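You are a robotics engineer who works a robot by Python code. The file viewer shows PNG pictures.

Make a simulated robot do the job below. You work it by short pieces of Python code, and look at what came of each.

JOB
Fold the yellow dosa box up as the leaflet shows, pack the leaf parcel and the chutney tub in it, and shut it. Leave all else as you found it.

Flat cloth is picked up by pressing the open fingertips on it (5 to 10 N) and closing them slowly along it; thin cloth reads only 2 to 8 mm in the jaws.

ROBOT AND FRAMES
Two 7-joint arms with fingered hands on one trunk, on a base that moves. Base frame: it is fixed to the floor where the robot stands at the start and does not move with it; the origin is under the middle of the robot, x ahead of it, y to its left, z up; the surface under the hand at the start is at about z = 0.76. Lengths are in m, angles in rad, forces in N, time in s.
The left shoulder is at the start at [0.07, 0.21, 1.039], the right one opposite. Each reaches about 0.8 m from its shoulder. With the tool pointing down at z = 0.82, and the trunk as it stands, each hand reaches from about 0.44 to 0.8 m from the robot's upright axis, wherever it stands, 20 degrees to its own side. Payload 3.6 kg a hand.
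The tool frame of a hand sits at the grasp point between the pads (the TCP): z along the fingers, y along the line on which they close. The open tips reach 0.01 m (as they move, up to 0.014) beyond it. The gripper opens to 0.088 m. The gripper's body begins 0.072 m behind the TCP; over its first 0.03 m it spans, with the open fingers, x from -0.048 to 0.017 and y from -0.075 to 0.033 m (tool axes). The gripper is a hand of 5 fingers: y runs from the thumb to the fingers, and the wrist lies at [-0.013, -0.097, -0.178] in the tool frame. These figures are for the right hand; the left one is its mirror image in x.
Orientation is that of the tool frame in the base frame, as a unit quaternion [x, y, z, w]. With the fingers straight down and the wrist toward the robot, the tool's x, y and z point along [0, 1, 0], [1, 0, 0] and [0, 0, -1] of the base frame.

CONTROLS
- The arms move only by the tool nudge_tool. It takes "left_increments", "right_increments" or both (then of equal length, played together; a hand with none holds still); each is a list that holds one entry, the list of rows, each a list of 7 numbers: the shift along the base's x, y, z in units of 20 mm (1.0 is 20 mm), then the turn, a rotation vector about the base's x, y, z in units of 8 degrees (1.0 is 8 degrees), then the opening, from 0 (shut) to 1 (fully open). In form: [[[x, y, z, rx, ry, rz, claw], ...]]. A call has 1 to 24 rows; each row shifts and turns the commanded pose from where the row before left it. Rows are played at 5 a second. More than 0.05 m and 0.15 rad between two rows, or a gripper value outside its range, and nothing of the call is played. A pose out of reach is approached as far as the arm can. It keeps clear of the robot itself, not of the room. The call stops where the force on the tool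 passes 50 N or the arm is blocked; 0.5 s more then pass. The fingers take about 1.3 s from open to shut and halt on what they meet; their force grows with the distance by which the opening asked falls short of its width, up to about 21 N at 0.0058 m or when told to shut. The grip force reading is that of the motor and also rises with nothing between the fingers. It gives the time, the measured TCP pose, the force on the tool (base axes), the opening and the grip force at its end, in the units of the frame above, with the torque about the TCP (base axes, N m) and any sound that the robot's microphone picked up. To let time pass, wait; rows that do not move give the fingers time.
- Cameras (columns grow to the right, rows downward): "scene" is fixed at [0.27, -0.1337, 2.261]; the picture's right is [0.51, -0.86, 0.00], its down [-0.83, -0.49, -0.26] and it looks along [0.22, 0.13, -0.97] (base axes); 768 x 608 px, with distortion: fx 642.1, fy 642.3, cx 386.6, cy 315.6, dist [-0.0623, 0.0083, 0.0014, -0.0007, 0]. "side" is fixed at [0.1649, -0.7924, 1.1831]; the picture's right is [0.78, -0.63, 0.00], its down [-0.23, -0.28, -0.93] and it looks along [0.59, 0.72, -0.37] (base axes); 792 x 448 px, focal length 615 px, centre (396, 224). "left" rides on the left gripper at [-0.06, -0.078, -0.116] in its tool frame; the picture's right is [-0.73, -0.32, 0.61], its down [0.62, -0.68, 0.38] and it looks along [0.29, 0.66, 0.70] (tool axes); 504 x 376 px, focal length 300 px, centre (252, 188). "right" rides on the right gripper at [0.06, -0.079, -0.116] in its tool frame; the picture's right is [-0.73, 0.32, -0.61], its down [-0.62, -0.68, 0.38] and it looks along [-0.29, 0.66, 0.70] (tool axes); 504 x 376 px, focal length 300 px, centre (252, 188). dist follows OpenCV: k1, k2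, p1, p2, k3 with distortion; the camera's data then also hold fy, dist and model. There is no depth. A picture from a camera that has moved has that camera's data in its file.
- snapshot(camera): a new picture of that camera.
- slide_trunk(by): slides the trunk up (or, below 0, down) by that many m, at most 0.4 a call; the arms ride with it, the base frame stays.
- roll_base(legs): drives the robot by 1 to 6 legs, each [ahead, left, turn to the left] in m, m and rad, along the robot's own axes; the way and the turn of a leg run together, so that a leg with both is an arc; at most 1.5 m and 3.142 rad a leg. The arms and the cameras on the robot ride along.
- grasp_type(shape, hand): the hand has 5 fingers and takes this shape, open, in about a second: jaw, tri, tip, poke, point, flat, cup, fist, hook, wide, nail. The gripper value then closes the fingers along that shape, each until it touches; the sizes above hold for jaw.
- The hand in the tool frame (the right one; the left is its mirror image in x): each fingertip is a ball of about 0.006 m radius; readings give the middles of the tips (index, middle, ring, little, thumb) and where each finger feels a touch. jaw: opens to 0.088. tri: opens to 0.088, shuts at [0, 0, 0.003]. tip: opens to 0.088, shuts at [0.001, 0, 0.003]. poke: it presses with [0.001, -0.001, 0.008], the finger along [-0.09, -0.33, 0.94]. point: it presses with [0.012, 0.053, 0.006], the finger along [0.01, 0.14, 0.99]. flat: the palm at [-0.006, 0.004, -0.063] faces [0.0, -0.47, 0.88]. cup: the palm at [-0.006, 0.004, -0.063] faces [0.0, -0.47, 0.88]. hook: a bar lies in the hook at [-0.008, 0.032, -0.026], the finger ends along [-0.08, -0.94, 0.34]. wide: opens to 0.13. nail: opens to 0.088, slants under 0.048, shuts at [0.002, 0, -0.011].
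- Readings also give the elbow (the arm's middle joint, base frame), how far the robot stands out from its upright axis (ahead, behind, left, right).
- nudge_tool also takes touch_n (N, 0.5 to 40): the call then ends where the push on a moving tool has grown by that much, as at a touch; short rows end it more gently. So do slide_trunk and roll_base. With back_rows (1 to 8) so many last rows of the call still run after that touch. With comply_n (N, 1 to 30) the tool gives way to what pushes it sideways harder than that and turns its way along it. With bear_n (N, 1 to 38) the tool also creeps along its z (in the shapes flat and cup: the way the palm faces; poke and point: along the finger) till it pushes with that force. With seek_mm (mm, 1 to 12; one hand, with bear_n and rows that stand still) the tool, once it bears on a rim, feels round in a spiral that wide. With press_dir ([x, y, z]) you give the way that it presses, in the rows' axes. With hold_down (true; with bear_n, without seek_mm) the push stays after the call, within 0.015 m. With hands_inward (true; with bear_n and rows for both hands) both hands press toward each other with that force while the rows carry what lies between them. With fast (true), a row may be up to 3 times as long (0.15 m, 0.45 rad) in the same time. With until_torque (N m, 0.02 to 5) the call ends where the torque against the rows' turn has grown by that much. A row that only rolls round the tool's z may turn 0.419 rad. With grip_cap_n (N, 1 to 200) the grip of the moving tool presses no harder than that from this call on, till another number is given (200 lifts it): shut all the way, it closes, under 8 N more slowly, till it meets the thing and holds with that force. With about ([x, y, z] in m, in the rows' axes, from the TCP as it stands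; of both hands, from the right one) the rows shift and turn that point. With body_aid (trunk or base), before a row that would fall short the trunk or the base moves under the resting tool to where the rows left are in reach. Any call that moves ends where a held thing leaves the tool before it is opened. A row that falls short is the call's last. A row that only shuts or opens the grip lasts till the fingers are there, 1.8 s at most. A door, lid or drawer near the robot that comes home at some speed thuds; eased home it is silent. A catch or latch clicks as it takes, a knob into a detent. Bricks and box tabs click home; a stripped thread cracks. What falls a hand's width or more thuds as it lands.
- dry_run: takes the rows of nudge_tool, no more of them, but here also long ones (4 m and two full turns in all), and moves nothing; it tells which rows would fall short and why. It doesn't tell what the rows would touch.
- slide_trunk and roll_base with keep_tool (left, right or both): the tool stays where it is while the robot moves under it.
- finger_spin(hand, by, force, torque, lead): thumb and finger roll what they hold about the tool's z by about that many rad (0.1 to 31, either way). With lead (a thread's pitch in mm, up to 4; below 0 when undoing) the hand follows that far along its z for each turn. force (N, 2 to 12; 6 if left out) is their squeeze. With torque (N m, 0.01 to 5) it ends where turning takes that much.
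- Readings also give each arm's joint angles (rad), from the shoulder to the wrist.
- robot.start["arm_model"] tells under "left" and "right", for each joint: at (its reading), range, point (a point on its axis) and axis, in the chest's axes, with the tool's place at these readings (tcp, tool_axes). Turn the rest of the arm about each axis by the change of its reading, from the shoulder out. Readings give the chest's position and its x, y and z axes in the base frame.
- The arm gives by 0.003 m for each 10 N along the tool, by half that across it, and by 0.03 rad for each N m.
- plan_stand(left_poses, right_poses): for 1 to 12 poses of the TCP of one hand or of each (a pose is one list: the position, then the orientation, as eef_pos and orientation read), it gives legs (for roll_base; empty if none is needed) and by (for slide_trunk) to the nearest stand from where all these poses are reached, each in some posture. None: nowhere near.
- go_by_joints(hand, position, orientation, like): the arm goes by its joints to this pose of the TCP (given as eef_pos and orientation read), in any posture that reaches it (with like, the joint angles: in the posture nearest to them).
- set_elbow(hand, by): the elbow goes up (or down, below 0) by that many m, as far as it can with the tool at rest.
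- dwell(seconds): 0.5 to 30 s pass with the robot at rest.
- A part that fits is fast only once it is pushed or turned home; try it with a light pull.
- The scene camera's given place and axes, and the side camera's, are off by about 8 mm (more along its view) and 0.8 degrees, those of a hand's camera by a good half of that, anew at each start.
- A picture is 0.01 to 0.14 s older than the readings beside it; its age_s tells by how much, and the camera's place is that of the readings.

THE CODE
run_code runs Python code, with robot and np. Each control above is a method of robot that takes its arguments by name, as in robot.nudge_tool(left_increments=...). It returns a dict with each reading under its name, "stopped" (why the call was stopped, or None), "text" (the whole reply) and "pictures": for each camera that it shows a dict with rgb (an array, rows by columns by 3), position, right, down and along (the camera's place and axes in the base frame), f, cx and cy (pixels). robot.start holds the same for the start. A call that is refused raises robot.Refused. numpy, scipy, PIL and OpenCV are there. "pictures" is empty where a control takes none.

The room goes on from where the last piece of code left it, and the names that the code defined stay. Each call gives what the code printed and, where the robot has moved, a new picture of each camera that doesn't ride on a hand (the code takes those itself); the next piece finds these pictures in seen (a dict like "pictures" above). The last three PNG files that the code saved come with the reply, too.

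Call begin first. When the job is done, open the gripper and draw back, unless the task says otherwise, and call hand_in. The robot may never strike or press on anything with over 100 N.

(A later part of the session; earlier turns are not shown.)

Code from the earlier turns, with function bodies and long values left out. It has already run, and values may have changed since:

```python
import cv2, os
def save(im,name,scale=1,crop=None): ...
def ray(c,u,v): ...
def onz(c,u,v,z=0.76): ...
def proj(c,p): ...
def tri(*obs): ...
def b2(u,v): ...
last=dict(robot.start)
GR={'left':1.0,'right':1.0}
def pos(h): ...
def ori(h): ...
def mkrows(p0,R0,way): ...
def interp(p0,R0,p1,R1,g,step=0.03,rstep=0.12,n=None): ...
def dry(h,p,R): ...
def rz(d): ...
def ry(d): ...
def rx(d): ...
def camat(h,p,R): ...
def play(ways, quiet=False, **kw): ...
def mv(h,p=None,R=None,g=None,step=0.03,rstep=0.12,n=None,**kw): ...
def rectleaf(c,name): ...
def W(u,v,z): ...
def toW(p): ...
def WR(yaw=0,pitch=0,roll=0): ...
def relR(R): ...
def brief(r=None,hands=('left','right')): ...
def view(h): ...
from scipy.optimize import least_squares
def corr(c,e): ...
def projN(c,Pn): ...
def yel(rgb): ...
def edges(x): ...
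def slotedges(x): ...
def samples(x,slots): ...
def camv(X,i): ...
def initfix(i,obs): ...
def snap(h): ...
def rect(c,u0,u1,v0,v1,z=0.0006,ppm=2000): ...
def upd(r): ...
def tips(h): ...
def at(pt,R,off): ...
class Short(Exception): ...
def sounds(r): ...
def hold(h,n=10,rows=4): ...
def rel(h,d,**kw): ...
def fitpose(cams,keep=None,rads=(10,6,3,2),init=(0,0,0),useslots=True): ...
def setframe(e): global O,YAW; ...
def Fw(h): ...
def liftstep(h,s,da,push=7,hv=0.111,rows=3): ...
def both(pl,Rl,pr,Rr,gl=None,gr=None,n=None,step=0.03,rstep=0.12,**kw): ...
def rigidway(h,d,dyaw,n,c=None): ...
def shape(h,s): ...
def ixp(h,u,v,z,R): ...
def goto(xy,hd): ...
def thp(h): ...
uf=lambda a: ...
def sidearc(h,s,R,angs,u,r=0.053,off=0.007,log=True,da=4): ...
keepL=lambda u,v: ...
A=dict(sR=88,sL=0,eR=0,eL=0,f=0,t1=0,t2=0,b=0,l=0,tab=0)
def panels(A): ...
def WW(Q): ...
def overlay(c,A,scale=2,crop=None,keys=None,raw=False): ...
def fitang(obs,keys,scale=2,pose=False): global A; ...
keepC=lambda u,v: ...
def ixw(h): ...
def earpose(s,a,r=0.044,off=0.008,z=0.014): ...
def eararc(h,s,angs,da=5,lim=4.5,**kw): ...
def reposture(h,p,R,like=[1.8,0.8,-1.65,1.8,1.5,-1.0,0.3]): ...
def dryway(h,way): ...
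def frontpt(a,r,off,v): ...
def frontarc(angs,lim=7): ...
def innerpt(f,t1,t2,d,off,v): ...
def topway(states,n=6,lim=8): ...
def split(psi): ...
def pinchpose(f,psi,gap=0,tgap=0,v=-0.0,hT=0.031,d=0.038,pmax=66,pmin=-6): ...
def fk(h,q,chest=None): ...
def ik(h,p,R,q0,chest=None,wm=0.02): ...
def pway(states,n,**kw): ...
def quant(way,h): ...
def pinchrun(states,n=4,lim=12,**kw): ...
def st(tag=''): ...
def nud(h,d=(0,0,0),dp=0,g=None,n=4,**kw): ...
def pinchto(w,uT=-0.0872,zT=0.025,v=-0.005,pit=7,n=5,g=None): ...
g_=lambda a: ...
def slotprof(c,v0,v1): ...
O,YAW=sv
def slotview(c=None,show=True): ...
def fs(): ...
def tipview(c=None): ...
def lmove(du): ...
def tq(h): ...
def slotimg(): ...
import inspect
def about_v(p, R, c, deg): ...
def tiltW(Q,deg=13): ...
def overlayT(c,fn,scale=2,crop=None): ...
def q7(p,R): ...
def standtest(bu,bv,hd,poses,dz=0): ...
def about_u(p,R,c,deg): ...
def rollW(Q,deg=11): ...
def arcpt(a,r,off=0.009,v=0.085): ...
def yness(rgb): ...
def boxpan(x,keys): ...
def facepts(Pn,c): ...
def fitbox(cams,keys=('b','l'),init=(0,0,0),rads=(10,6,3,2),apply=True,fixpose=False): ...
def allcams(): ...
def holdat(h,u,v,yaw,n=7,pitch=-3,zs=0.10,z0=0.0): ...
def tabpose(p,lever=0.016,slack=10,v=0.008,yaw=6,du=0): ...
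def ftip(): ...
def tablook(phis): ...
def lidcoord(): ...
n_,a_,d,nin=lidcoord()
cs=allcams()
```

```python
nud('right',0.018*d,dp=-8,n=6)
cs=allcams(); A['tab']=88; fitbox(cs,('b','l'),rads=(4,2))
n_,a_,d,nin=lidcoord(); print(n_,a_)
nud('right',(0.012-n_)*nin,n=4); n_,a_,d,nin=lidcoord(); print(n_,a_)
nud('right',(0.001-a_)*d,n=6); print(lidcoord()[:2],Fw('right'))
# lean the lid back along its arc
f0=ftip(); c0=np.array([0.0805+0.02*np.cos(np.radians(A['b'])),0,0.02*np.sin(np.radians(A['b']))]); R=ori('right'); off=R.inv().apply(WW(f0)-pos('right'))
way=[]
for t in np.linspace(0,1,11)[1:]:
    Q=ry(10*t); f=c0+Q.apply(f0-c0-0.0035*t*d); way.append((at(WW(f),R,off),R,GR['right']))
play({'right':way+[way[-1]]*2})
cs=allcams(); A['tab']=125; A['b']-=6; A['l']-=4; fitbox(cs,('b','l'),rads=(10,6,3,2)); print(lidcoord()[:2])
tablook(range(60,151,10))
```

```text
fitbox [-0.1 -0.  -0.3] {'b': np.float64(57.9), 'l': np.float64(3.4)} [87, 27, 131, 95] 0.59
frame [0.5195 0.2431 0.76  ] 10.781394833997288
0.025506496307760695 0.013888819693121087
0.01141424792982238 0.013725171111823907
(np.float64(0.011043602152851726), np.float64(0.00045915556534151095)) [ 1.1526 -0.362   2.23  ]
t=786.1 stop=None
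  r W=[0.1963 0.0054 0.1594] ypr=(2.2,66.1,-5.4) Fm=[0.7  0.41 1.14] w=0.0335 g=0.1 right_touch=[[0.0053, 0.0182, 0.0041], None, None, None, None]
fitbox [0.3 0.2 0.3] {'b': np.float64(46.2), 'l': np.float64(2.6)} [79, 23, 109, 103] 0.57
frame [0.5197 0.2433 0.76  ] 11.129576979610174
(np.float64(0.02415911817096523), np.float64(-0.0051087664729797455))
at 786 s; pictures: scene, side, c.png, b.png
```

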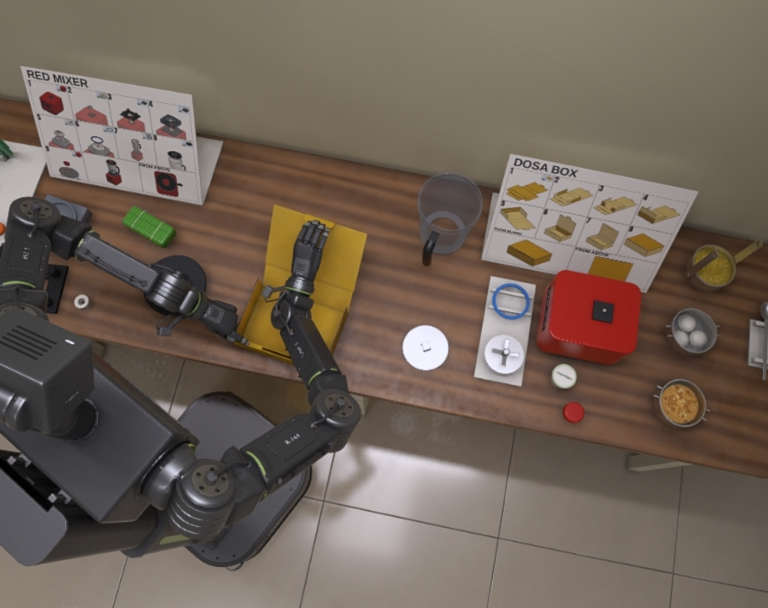

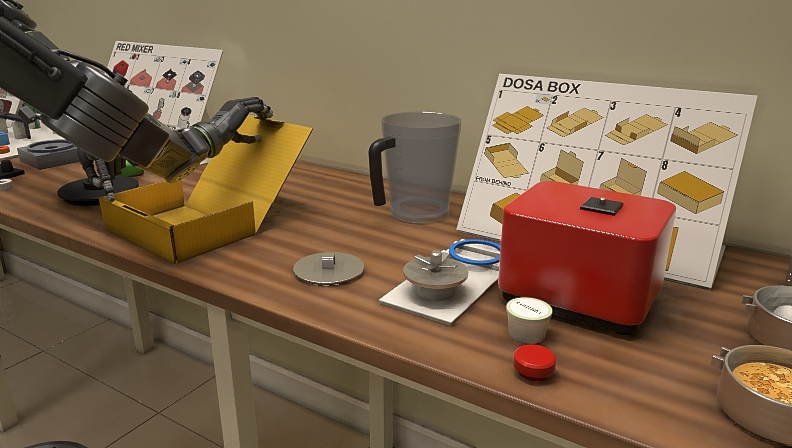

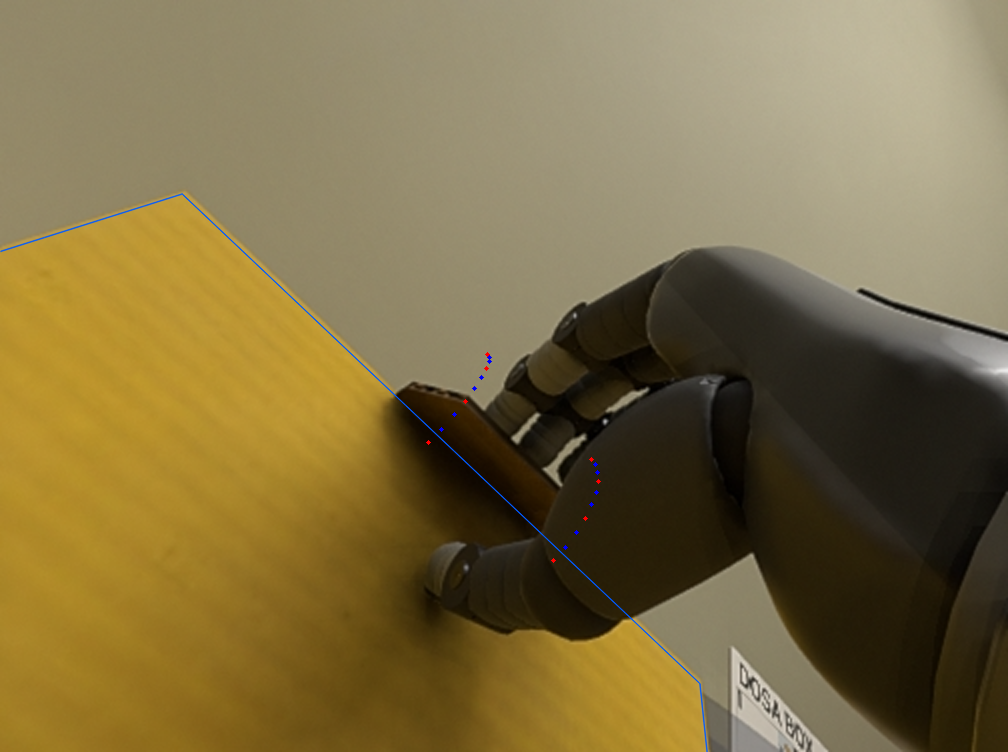

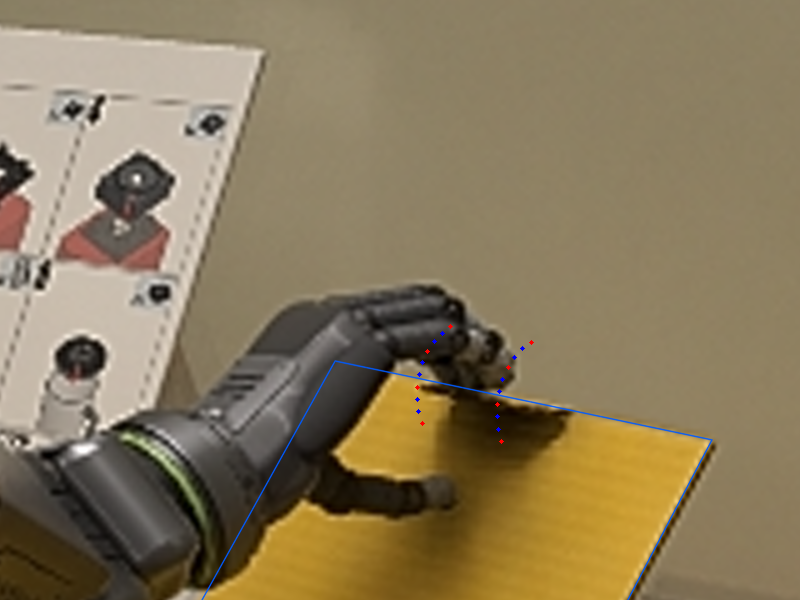

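```python
n_,a_,d,nin=lidcoord()
nud('right',-0.0045*d,n=4); brief()
cs=allcams(); A['tab']=125; fitbox(cs,('b','l'),rads=(6,3,2)); print(lidcoord()[:2])
tablook(range(60,151,10))
```

```text
t=787.7 stop=None
  l W=[-0.0693  0.1291  0.0712] ypr=(-88.3,-2.2,0.1) Fm=[-0.58 -0.13  5.67] w=0.0002 g=0.1 left_touch=[[-0.0092, 0.0573, 0.0041], None, None, None, None]
  r W=[0.1948 0.0044 0.1565] ypr=(1.6,66.1,-5.4) Fm=[ 0.62 -0.23  1.55] w=0.0334 g=0.0 right_touch=[[0.0054, 0.0195, 0.0055], None, None, None, None]
fitbox [-0.  -0.2 -0.3] {'b': np.float64(43.7), 'l': np.float64(5.9)} [81, 23, 103, 114] 0.61
frame [0.5198 0.2431 0.76  ] 10.816711400035512
(np.float64(0.024295658892154112), np.float64(-0.005933278024122245))
at 788 s; pictures: scene, side, c.png, b.png
```

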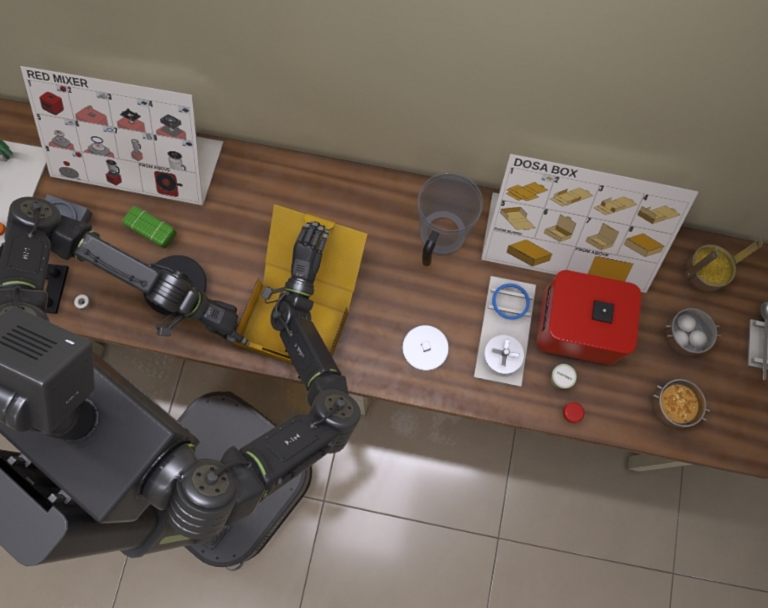

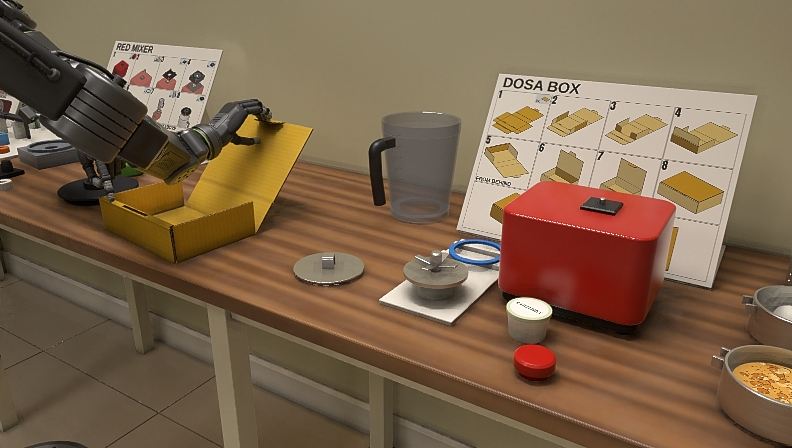

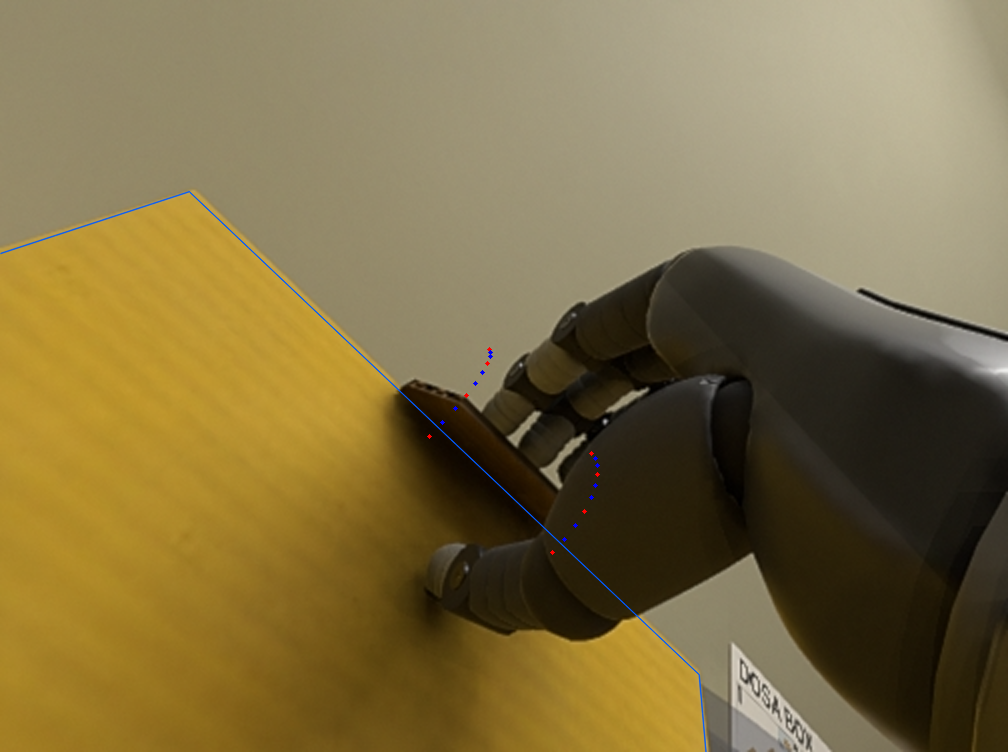

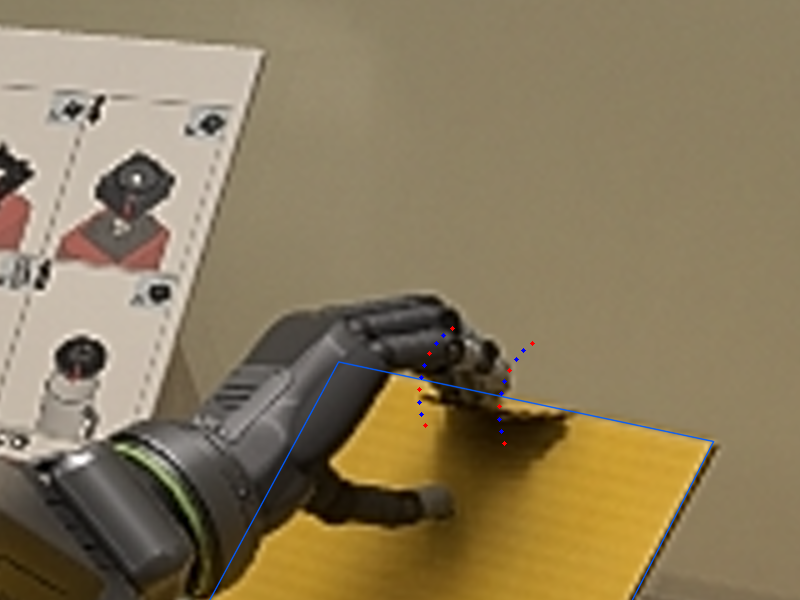

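```python
n_,a_,d,nin=lidcoord()
nud('right',-0.003*d-0.004*nin,n=4); brief()
cs=allcams(); A['tab']=128; fitbox(cs,('b','l'),rads=(6,3,2)); print(lidcoord()[:2])
tablook(range(60,151,10)); import shutil; shutil.copy('c.png','a.png')
n_,a_,d,nin=lidcoord()
nud('right',0.024*d+0.012*nin,n=6)
nud('right',0.012*d+0.06*nin,dp=-8,g=0.6,n=6)
cs=allcams(); A['tab']=92; A['b']=56; A['l']=3; fitbox(cs,('b','l'),rads=(10,6,3,2)); 
tablook(range(60,151,10))
```

```text
t=789.4 stop=None
  l W=[-0.07    0.1285  0.0713] ypr=(-88.0,-2.2,0.1) Fm=[-0.56 -1.05  5.54] w=0.0002 g=0.0 left_touch=[[-0.0093, 0.0571, 0.005], None, None, None, None]
  r W=[0.1949 0.0058 0.151 ] ypr=(2.0,66.1,-5.5) Fm=[ 0.98 -0.16  1.58] w=0.0326 g=0.1 right_touch=[[0.0054, 0.0183, 0.0056], None, None, None, None]
fitbox [-0.1 -0.1  0.1] {'b': np.float64(42.3), 'l': np.float64(5.5)} [81, 26, 112, 117] 0.6
frame [0.5197 0.243  0.76  ] 10.916738168439359
(np.float64(0.02685499434467291), np.float64(-0.011192165739046115))
fitbox [-0.1  0.4  0.1] {'b': np.float64(47.6), 'l': np.float64(2.4)} [90, 18, 126, 98] 0.52
frame [0.5195 0.2433 0.76  ] 11.010720215977596
at 793 s; pictures: scene, side, a.png, c.png, b.png
```

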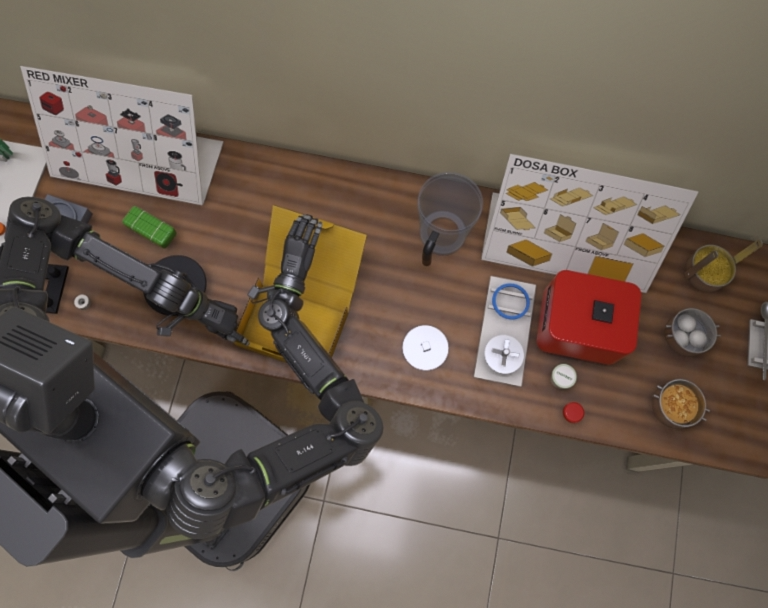

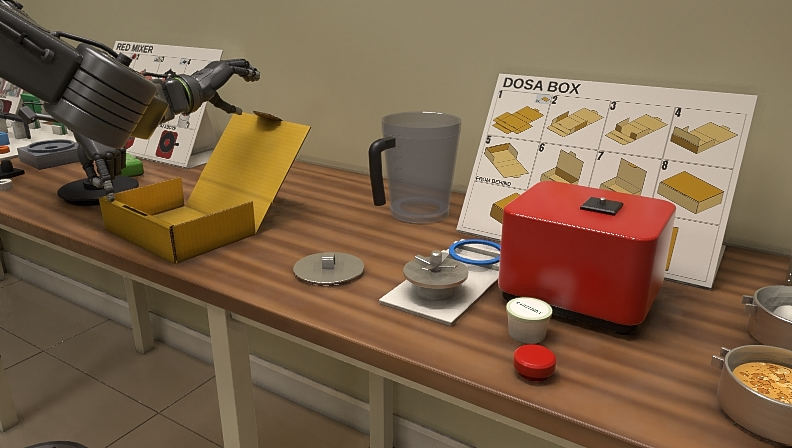

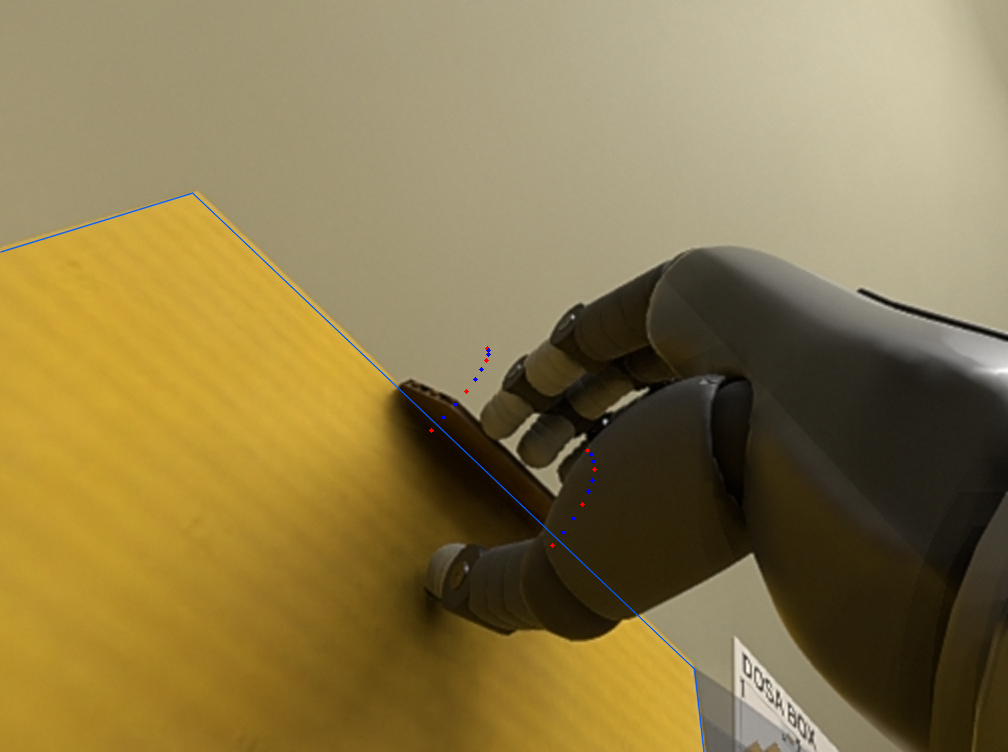

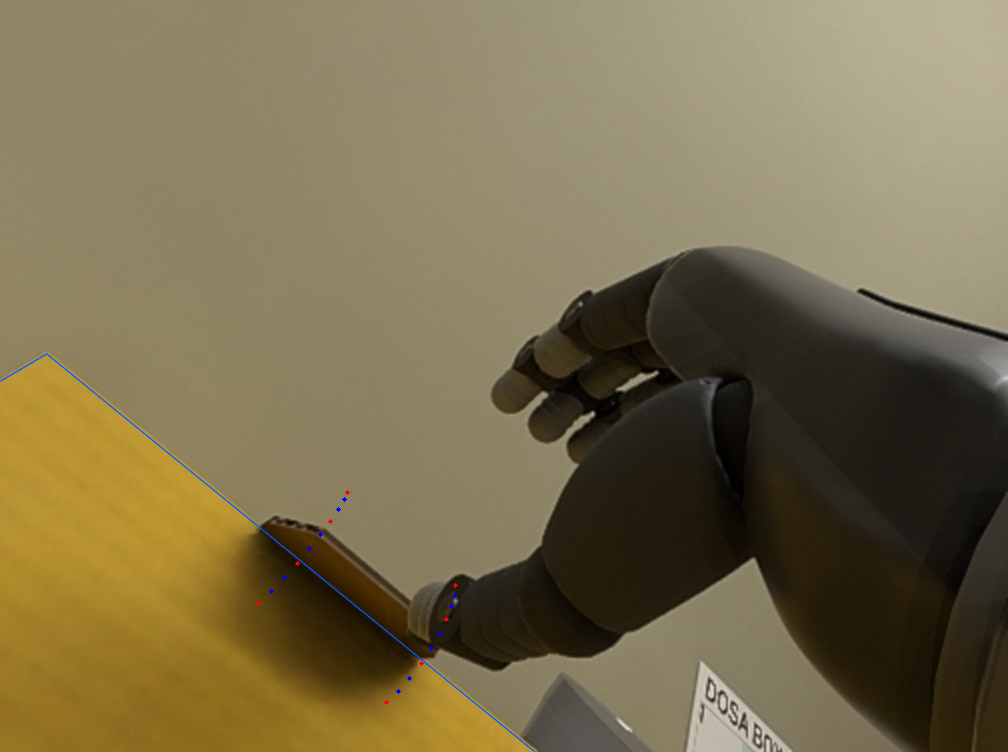

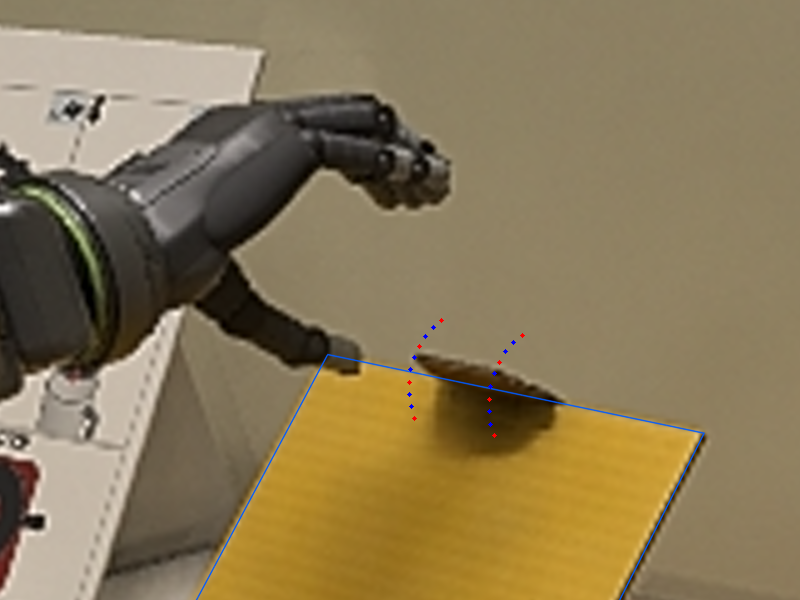

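```python
A['tab']=99
rel('left',(0,0,0.012),n=3,quiet=True); rel('left',(0,0.03,0.08),step=0.02,quiet=True)
mv('right',W(0.0,-0.14,0.25),WR(0,35),quiet=True)
reposture('right',W(-0.06,-0.2,0.22),WR(0,0),like=[1.6,0.5,-1.8,1.9,1.0,-1.1,1.0])
shape('left','jaw')
pp=np.array([0.56,0.69,0.76]); print(toW(pp))
mv('left',W(0.06,0.40,0.17),WR(-15,0))
c1=snap('left'); save(c1,'a.png',2)
sc=snap('scene'); save(sc,'b.png',6,(100,185,200,270))
print(last['left_joint angles'])
```

```text
[1.077, 1.319, -1.312, 2.327, 0.871, -1.016, 0.831] None
left jaw [[-0.0057, 0.0503, 0.0018], [0.0086, 0.0452, 0.0041], [0.0232, 0.0423, 0.0021], [0.0355, 0.0395, -0.012], [-0.0011, -0.0468, 0.0017]]
[0.125  0.4307 0.    ]
t=804.2 stop=None
  l W=[0.0587 0.3999 0.1692] ypr=(-15.2,0.2,-0.3) F=[-0.31 -0.04  0.2 ] w=0.0877 g=0.0
[0.915, 1.784, -1.506, 2.347, 0.545, -0.668, 1.182]
at 804 s; pictures: scene, side, a.png, b.png
```

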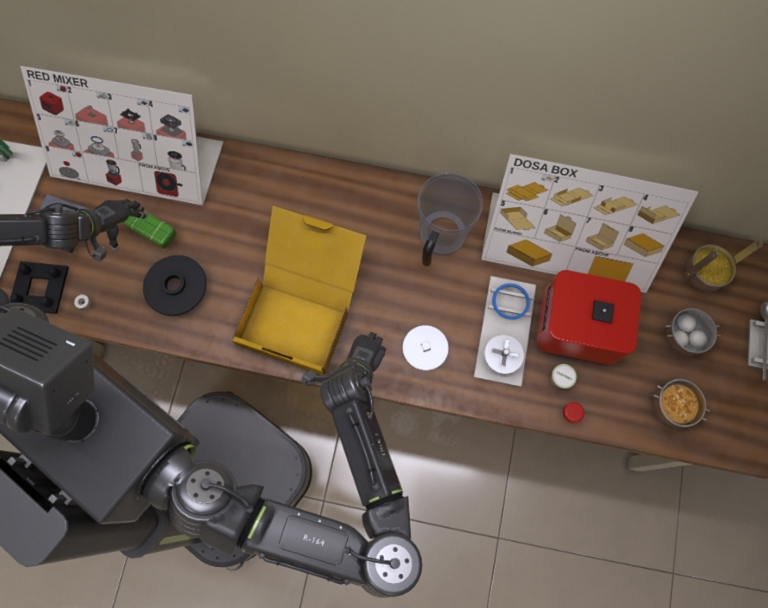

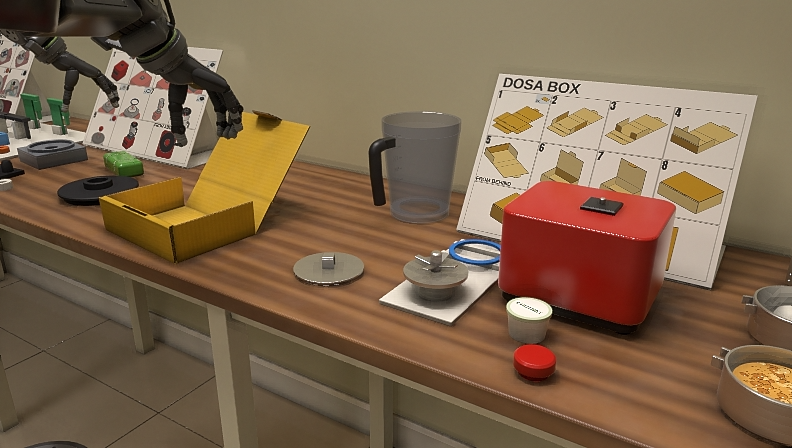

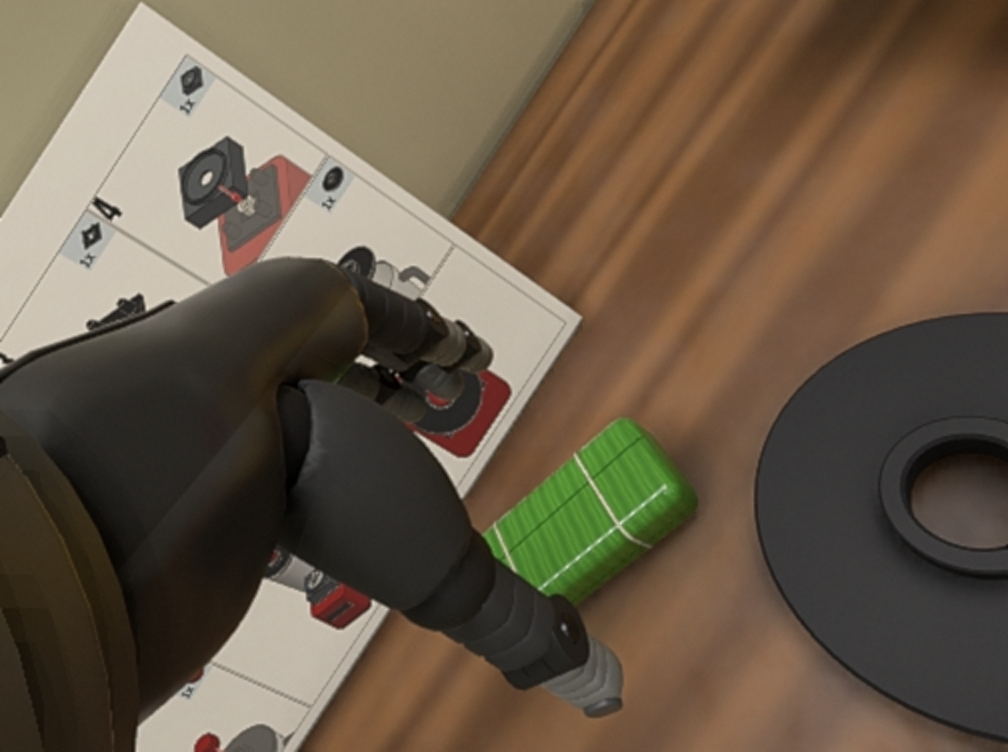

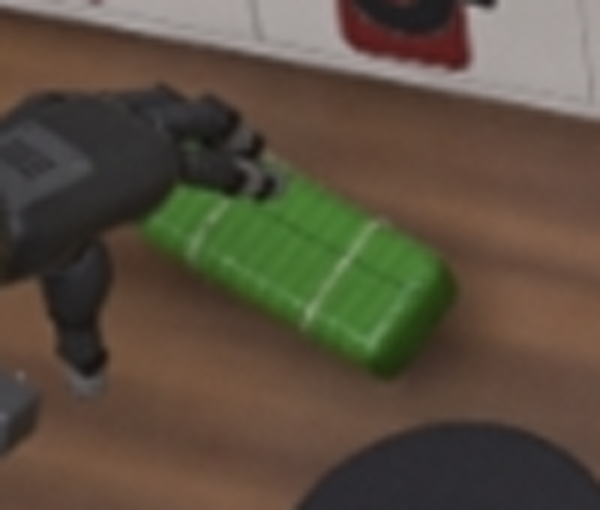

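```python
goto(W(-0.50,0.17,0)[:2],YAW-8)
mv('left',W(0.02,0.52,0.17),WR(-15,0))
c2=snap('left'); sc=snap('scene'); sd=snap('side')
def gmask(c):
    a=c['rgb'].astype(int); m=((a[...,1]-a[...,0]>12)&(a[...,1]-a[...,2]>20)).astype(np.uint8)
    return cv2.morphologyEx(m,cv2.MORPH_CLOSE,np.ones((5,5),np.uint8))
def hullpts(c,center,rad):
    m=gmask(c); n,lab,stt,cen=cv2.connectedComponentsWithStats(m); uv=projN(c,center[None])[0]
    k=1+np.argmin([np.linalg.norm(cen[i]-uv)+(1e4 if stt[i,4]<60 else 0) for i in range(1,n)])
    ys,xs=np.nonzero(lab==k); return np.c_[xs,ys]
from scipy.spatial import ConvexHull
sph=np.array([[np.cos(a)*np.cos(b),np.sin(a)*np.cos(b),np.sin(b)] for a in np.linspace(0,2*np.pi,24,endpoint=False) for b in np.linspace(-1.57,1.57,11)])
def parcelpts(x):
    u,v,yw,L,Wd,H,r=x; Cn=np.array([[i*(Wd/2-r),j*(L/2-r),H/2+k*(H/2-r)] for i in(-1,1) for j in(-1,1) for k in(-1,1)])
    P=(Cn[:,None]+r*sph[None]).reshape(-1,3); return WW(rz(yw).apply(P)+[u,v,0])
dirs=np.array([[np.cos(a),np.sin(a)] for a in np.linspace(0,2*np.pi,24,endpoint=False)])
def fitparcel(cams,x0,fix=False):
    sup=[(hullpts(c,W(x0[0],x0[1],0.02),0)@dirs.T).max(0)+0.3 for c in cams]
    f=lambda x: np.concatenate([(projN(c,parcelpts(x))@dirs.T).max(0)-s for c,s in zip(cams,sup)]+[(np.array(x[3:])-x0[3:])*(1e5 if fix else 10)])
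    s=least_squares(f,x0,x_scale=[.001,.001,1,.001,.001,.001,.001],loss='soft_l1'); print(s.x.round(4),np.abs(s.fun).mean().round(2)); return s.x
PX=fitparcel([c2,sc,sd],[0.125,0.43,-16,0.125,0.055,0.035,0.008])
def drawh(c,P,scale):
    im=cv2.resize(c['rgb'],None,fx=scale,fy=scale,interpolation=cv2.INTER_CUBIC); uv=(projN(c,P)+.5)*scale-.5; h=uv[ConvexHull(uv).vertices]
    cv2.polylines(im,[(h*16).astype(np.int32)],True,(255,0,255),1,cv2.LINE_AA,4); return im
save(drawh(c2,parcelpts(PX),2),'a.png'); save(drawh(c1,parcelpts(PX),2),'b.png')
```

```text
[-0.0036, 0.3169, 0.06] None
t=807.9 stop=None
  l W=[0.021  0.5209 0.1715] ypr=(-14.6,0.2,0.0) F=[ 0.02  0.1  -0.1 ] w=0.0877 g=0.0
[  0.1296   0.4368 -11.5202   0.1303   0.0536   0.0361   0.012 ] 0.54
at 808 s; pictures: scene, side, a.png, b.png
```

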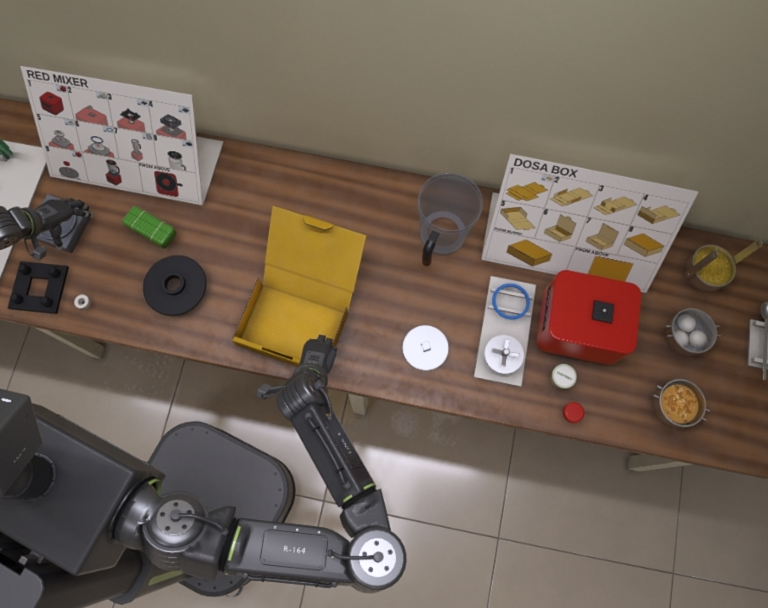

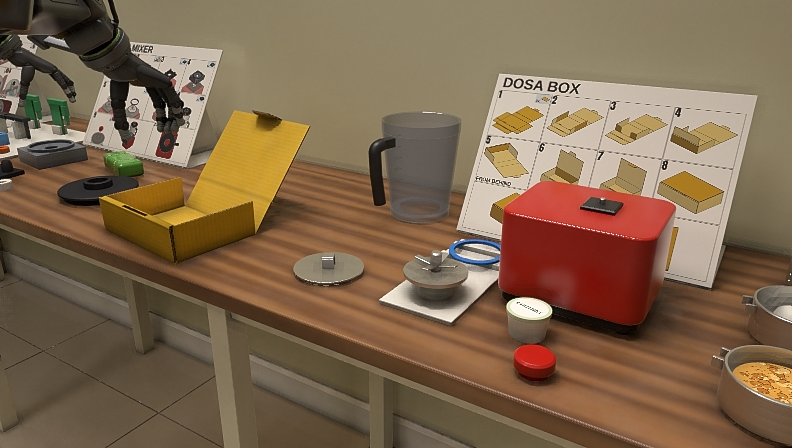

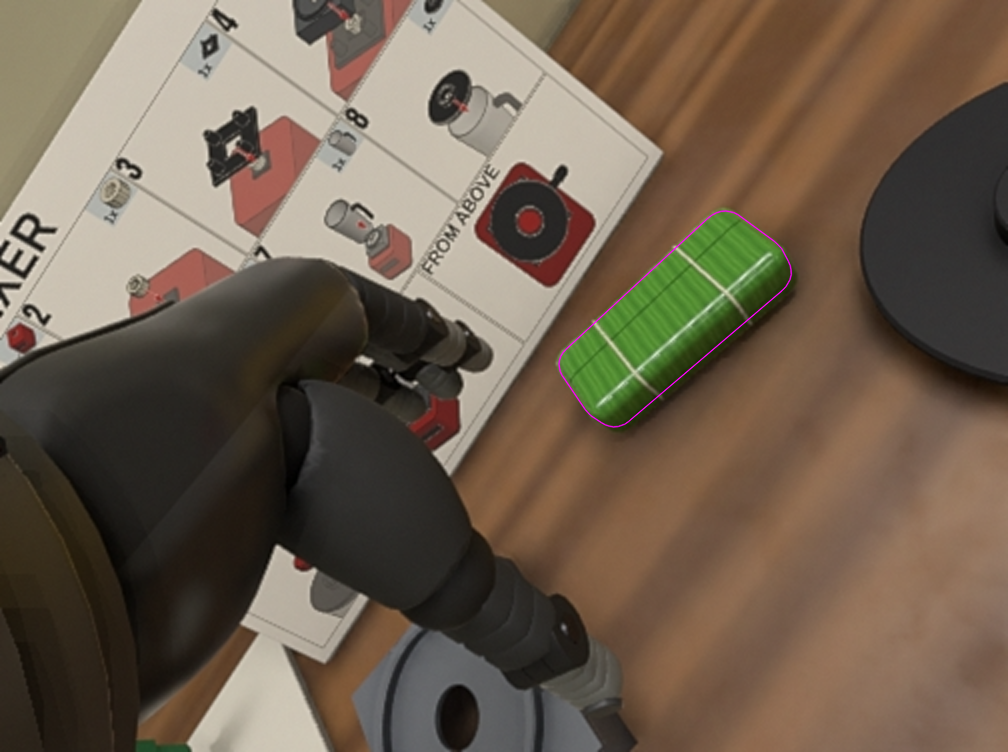

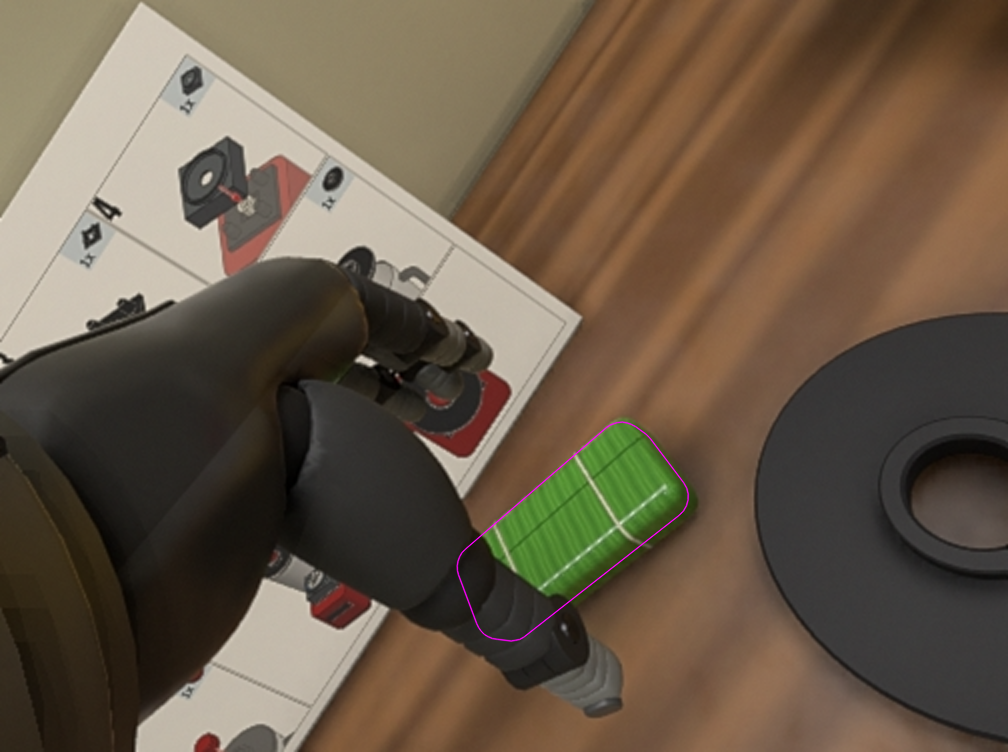

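```python
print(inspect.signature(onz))
print([toW(onz(c2,*q,0.76)) for q in((330,77.5),(162.5,330))])
RP=WR(-13,0)
pg=W(PX[0],PX[1],0)+RP.apply([-0.004,0.001,0])
dryway('left',[(pg+[0,0,0.1],RP,1),(pg+[0,0,0.018],RP,1),(pg+[0,0,0.16],RP,1),(W(0.015,0.03,0.16),WR(0,0),1),(W(0.015,0.03,0.02),WR(0,0),1)])
mv('left',pg+[0,0,0.09],RP,g=0.95)
c3=snap('left'); save(drawh(c3,parcelpts(PX),2),'a.png')
print(tips('left'))
```

```text
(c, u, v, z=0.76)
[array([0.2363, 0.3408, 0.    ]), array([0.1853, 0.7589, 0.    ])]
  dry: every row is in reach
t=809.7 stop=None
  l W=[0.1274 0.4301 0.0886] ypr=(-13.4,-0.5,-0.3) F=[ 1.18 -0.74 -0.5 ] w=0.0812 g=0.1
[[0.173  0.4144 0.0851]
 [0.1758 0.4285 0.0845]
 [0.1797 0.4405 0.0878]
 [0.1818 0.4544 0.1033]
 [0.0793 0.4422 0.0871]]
at 810 s; pictures: scene, side, a.png
```

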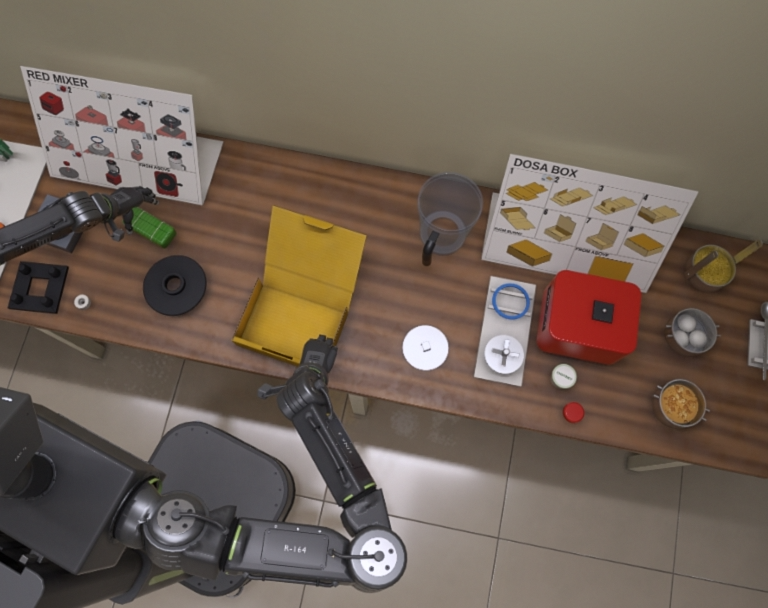

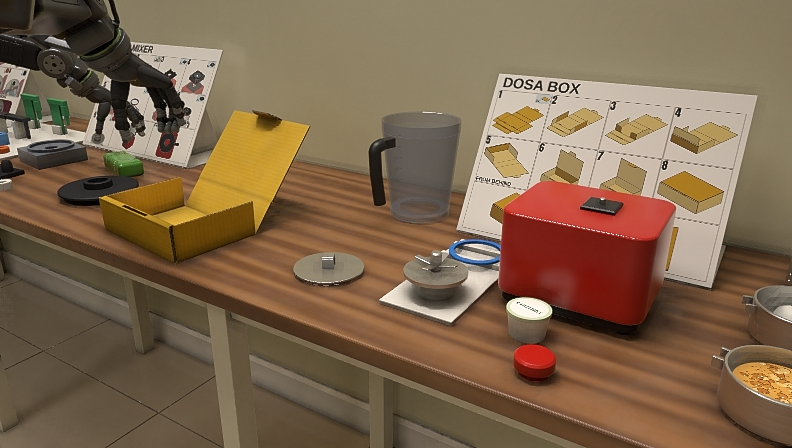

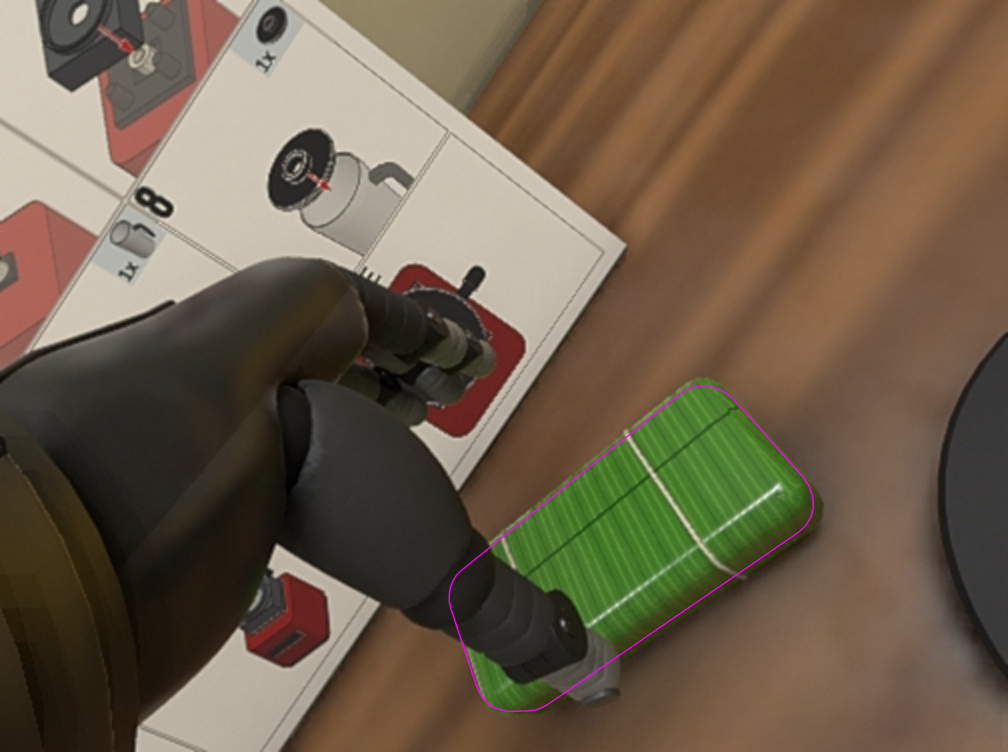

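```python
mv('left',pg+[0,0,0.019],RP,g=0.9,step=0.006,touch_n=3)
mv('left',g=0.7,n=2,quiet=True,grip_cap_n=10); mv('left',g=0.45,n=5,quiet=True,grip_cap_n=10); mv('left',g=0.3,n=3)
rel('left',(-0.005,0,0.03),step=0.008); mv('left',n=3)
save(snap('left'),'a.png',2)
```

```text
t=812.4 stop=stopped in row 10 (left hand): the force on the tool changed by as much as was asked; the commanded pose now lies on the row's line, as far along as the tool got
  l W=[0.1307 0.4321 0.0452] ypr=(-13.4,0.2,0.2) F=[-0.94  0.39  0.3 ] w=0.0789 g=0.0
t=816.5 stop=None
  l W=[0.13   0.4328 0.0455] ypr=(-13.4,0.2,0.2) Fm=[-0.12 -0.36  0.02] w=0.0264 g=0.0
t=817.9 stop=None
  l W=[0.1254 0.4338 0.0749] ypr=(-13.0,0.1,0.2) F=[-0.21 -1.08  0.4 ] w=0.0264 g=0.1
t=818.6 stop=None
  l W=[0.1255 0.4339 0.0747] ypr=(-13.0,0.1,0.2) Fm=[-0.32 -0.02 -0.27] w=0.0264 g=0.2
at 819 s; pictures: scene, side, a.png
```

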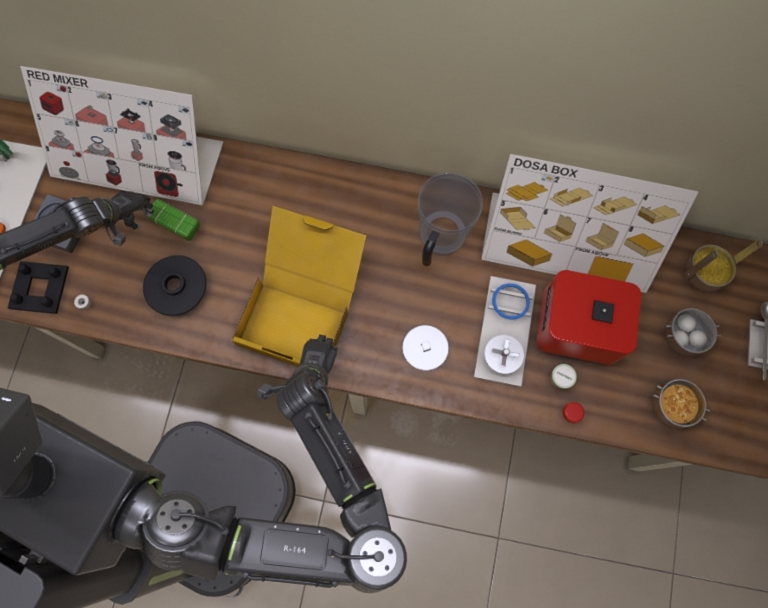

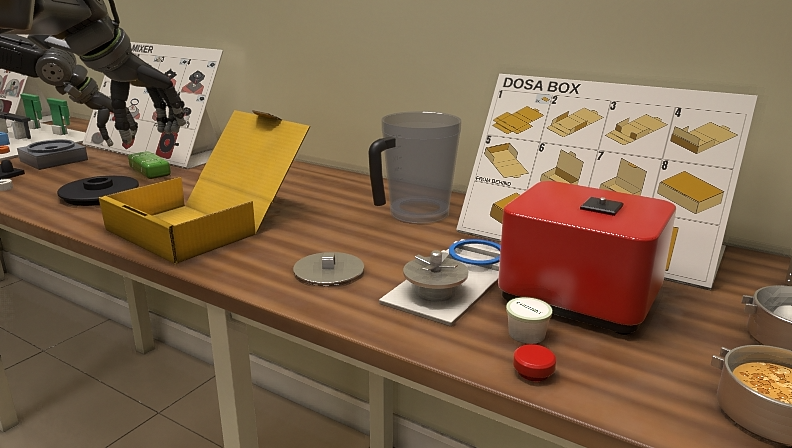

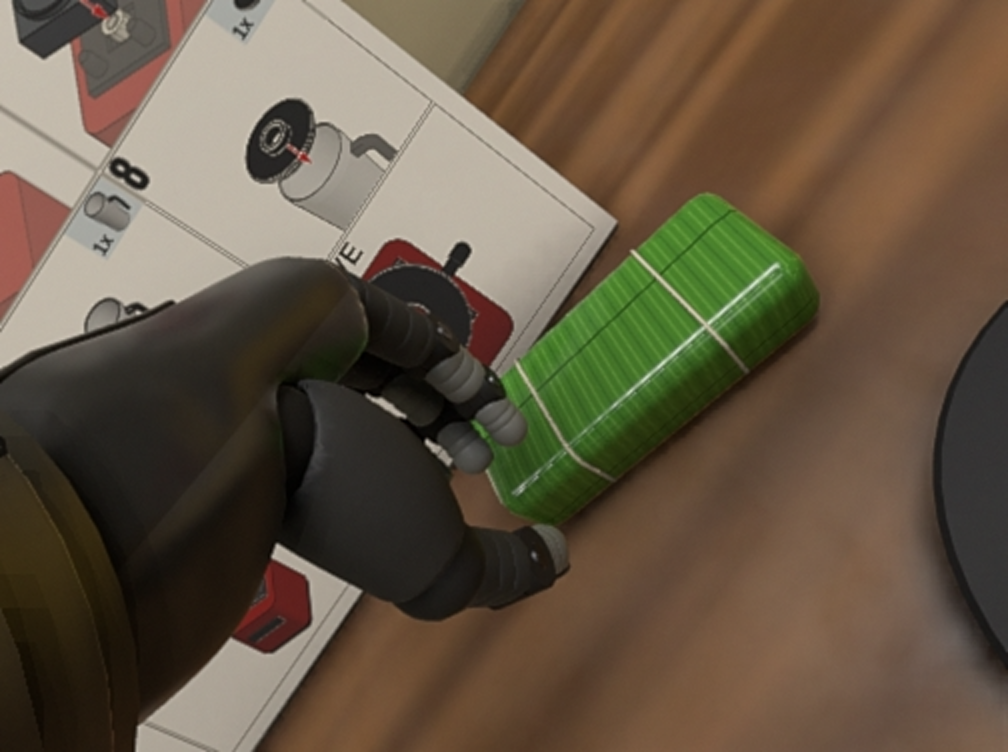

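```python
rel('left',(-0.03,0.03,0.04),g=0.6)
c2=snap('left'); sc=snap('scene'); sd=snap('side')
PX=fitparcel([c2,sc],[0.16,0.38,-14,0.131,0.055,0.036,0.011])
save(drawh(c2,parcelpts(PX),2),'a.png'); save(drawh(sc,parcelpts(PX),6)[185*6:270*6,110*6:220*6],'b.png')
```

```text
t=820.1 stop=None
  l W=[0.0934 0.464  0.1164] ypr=(-13.0,0.1,0.2) F=[-0.89  0.68  0.4 ] w=0.0515 g=0.1
[  0.166    0.3872 -10.7425   0.1295   0.0558   0.0364   0.012 ] 0.43
at 820 s; pictures: scene, side, a.png, b.png
```

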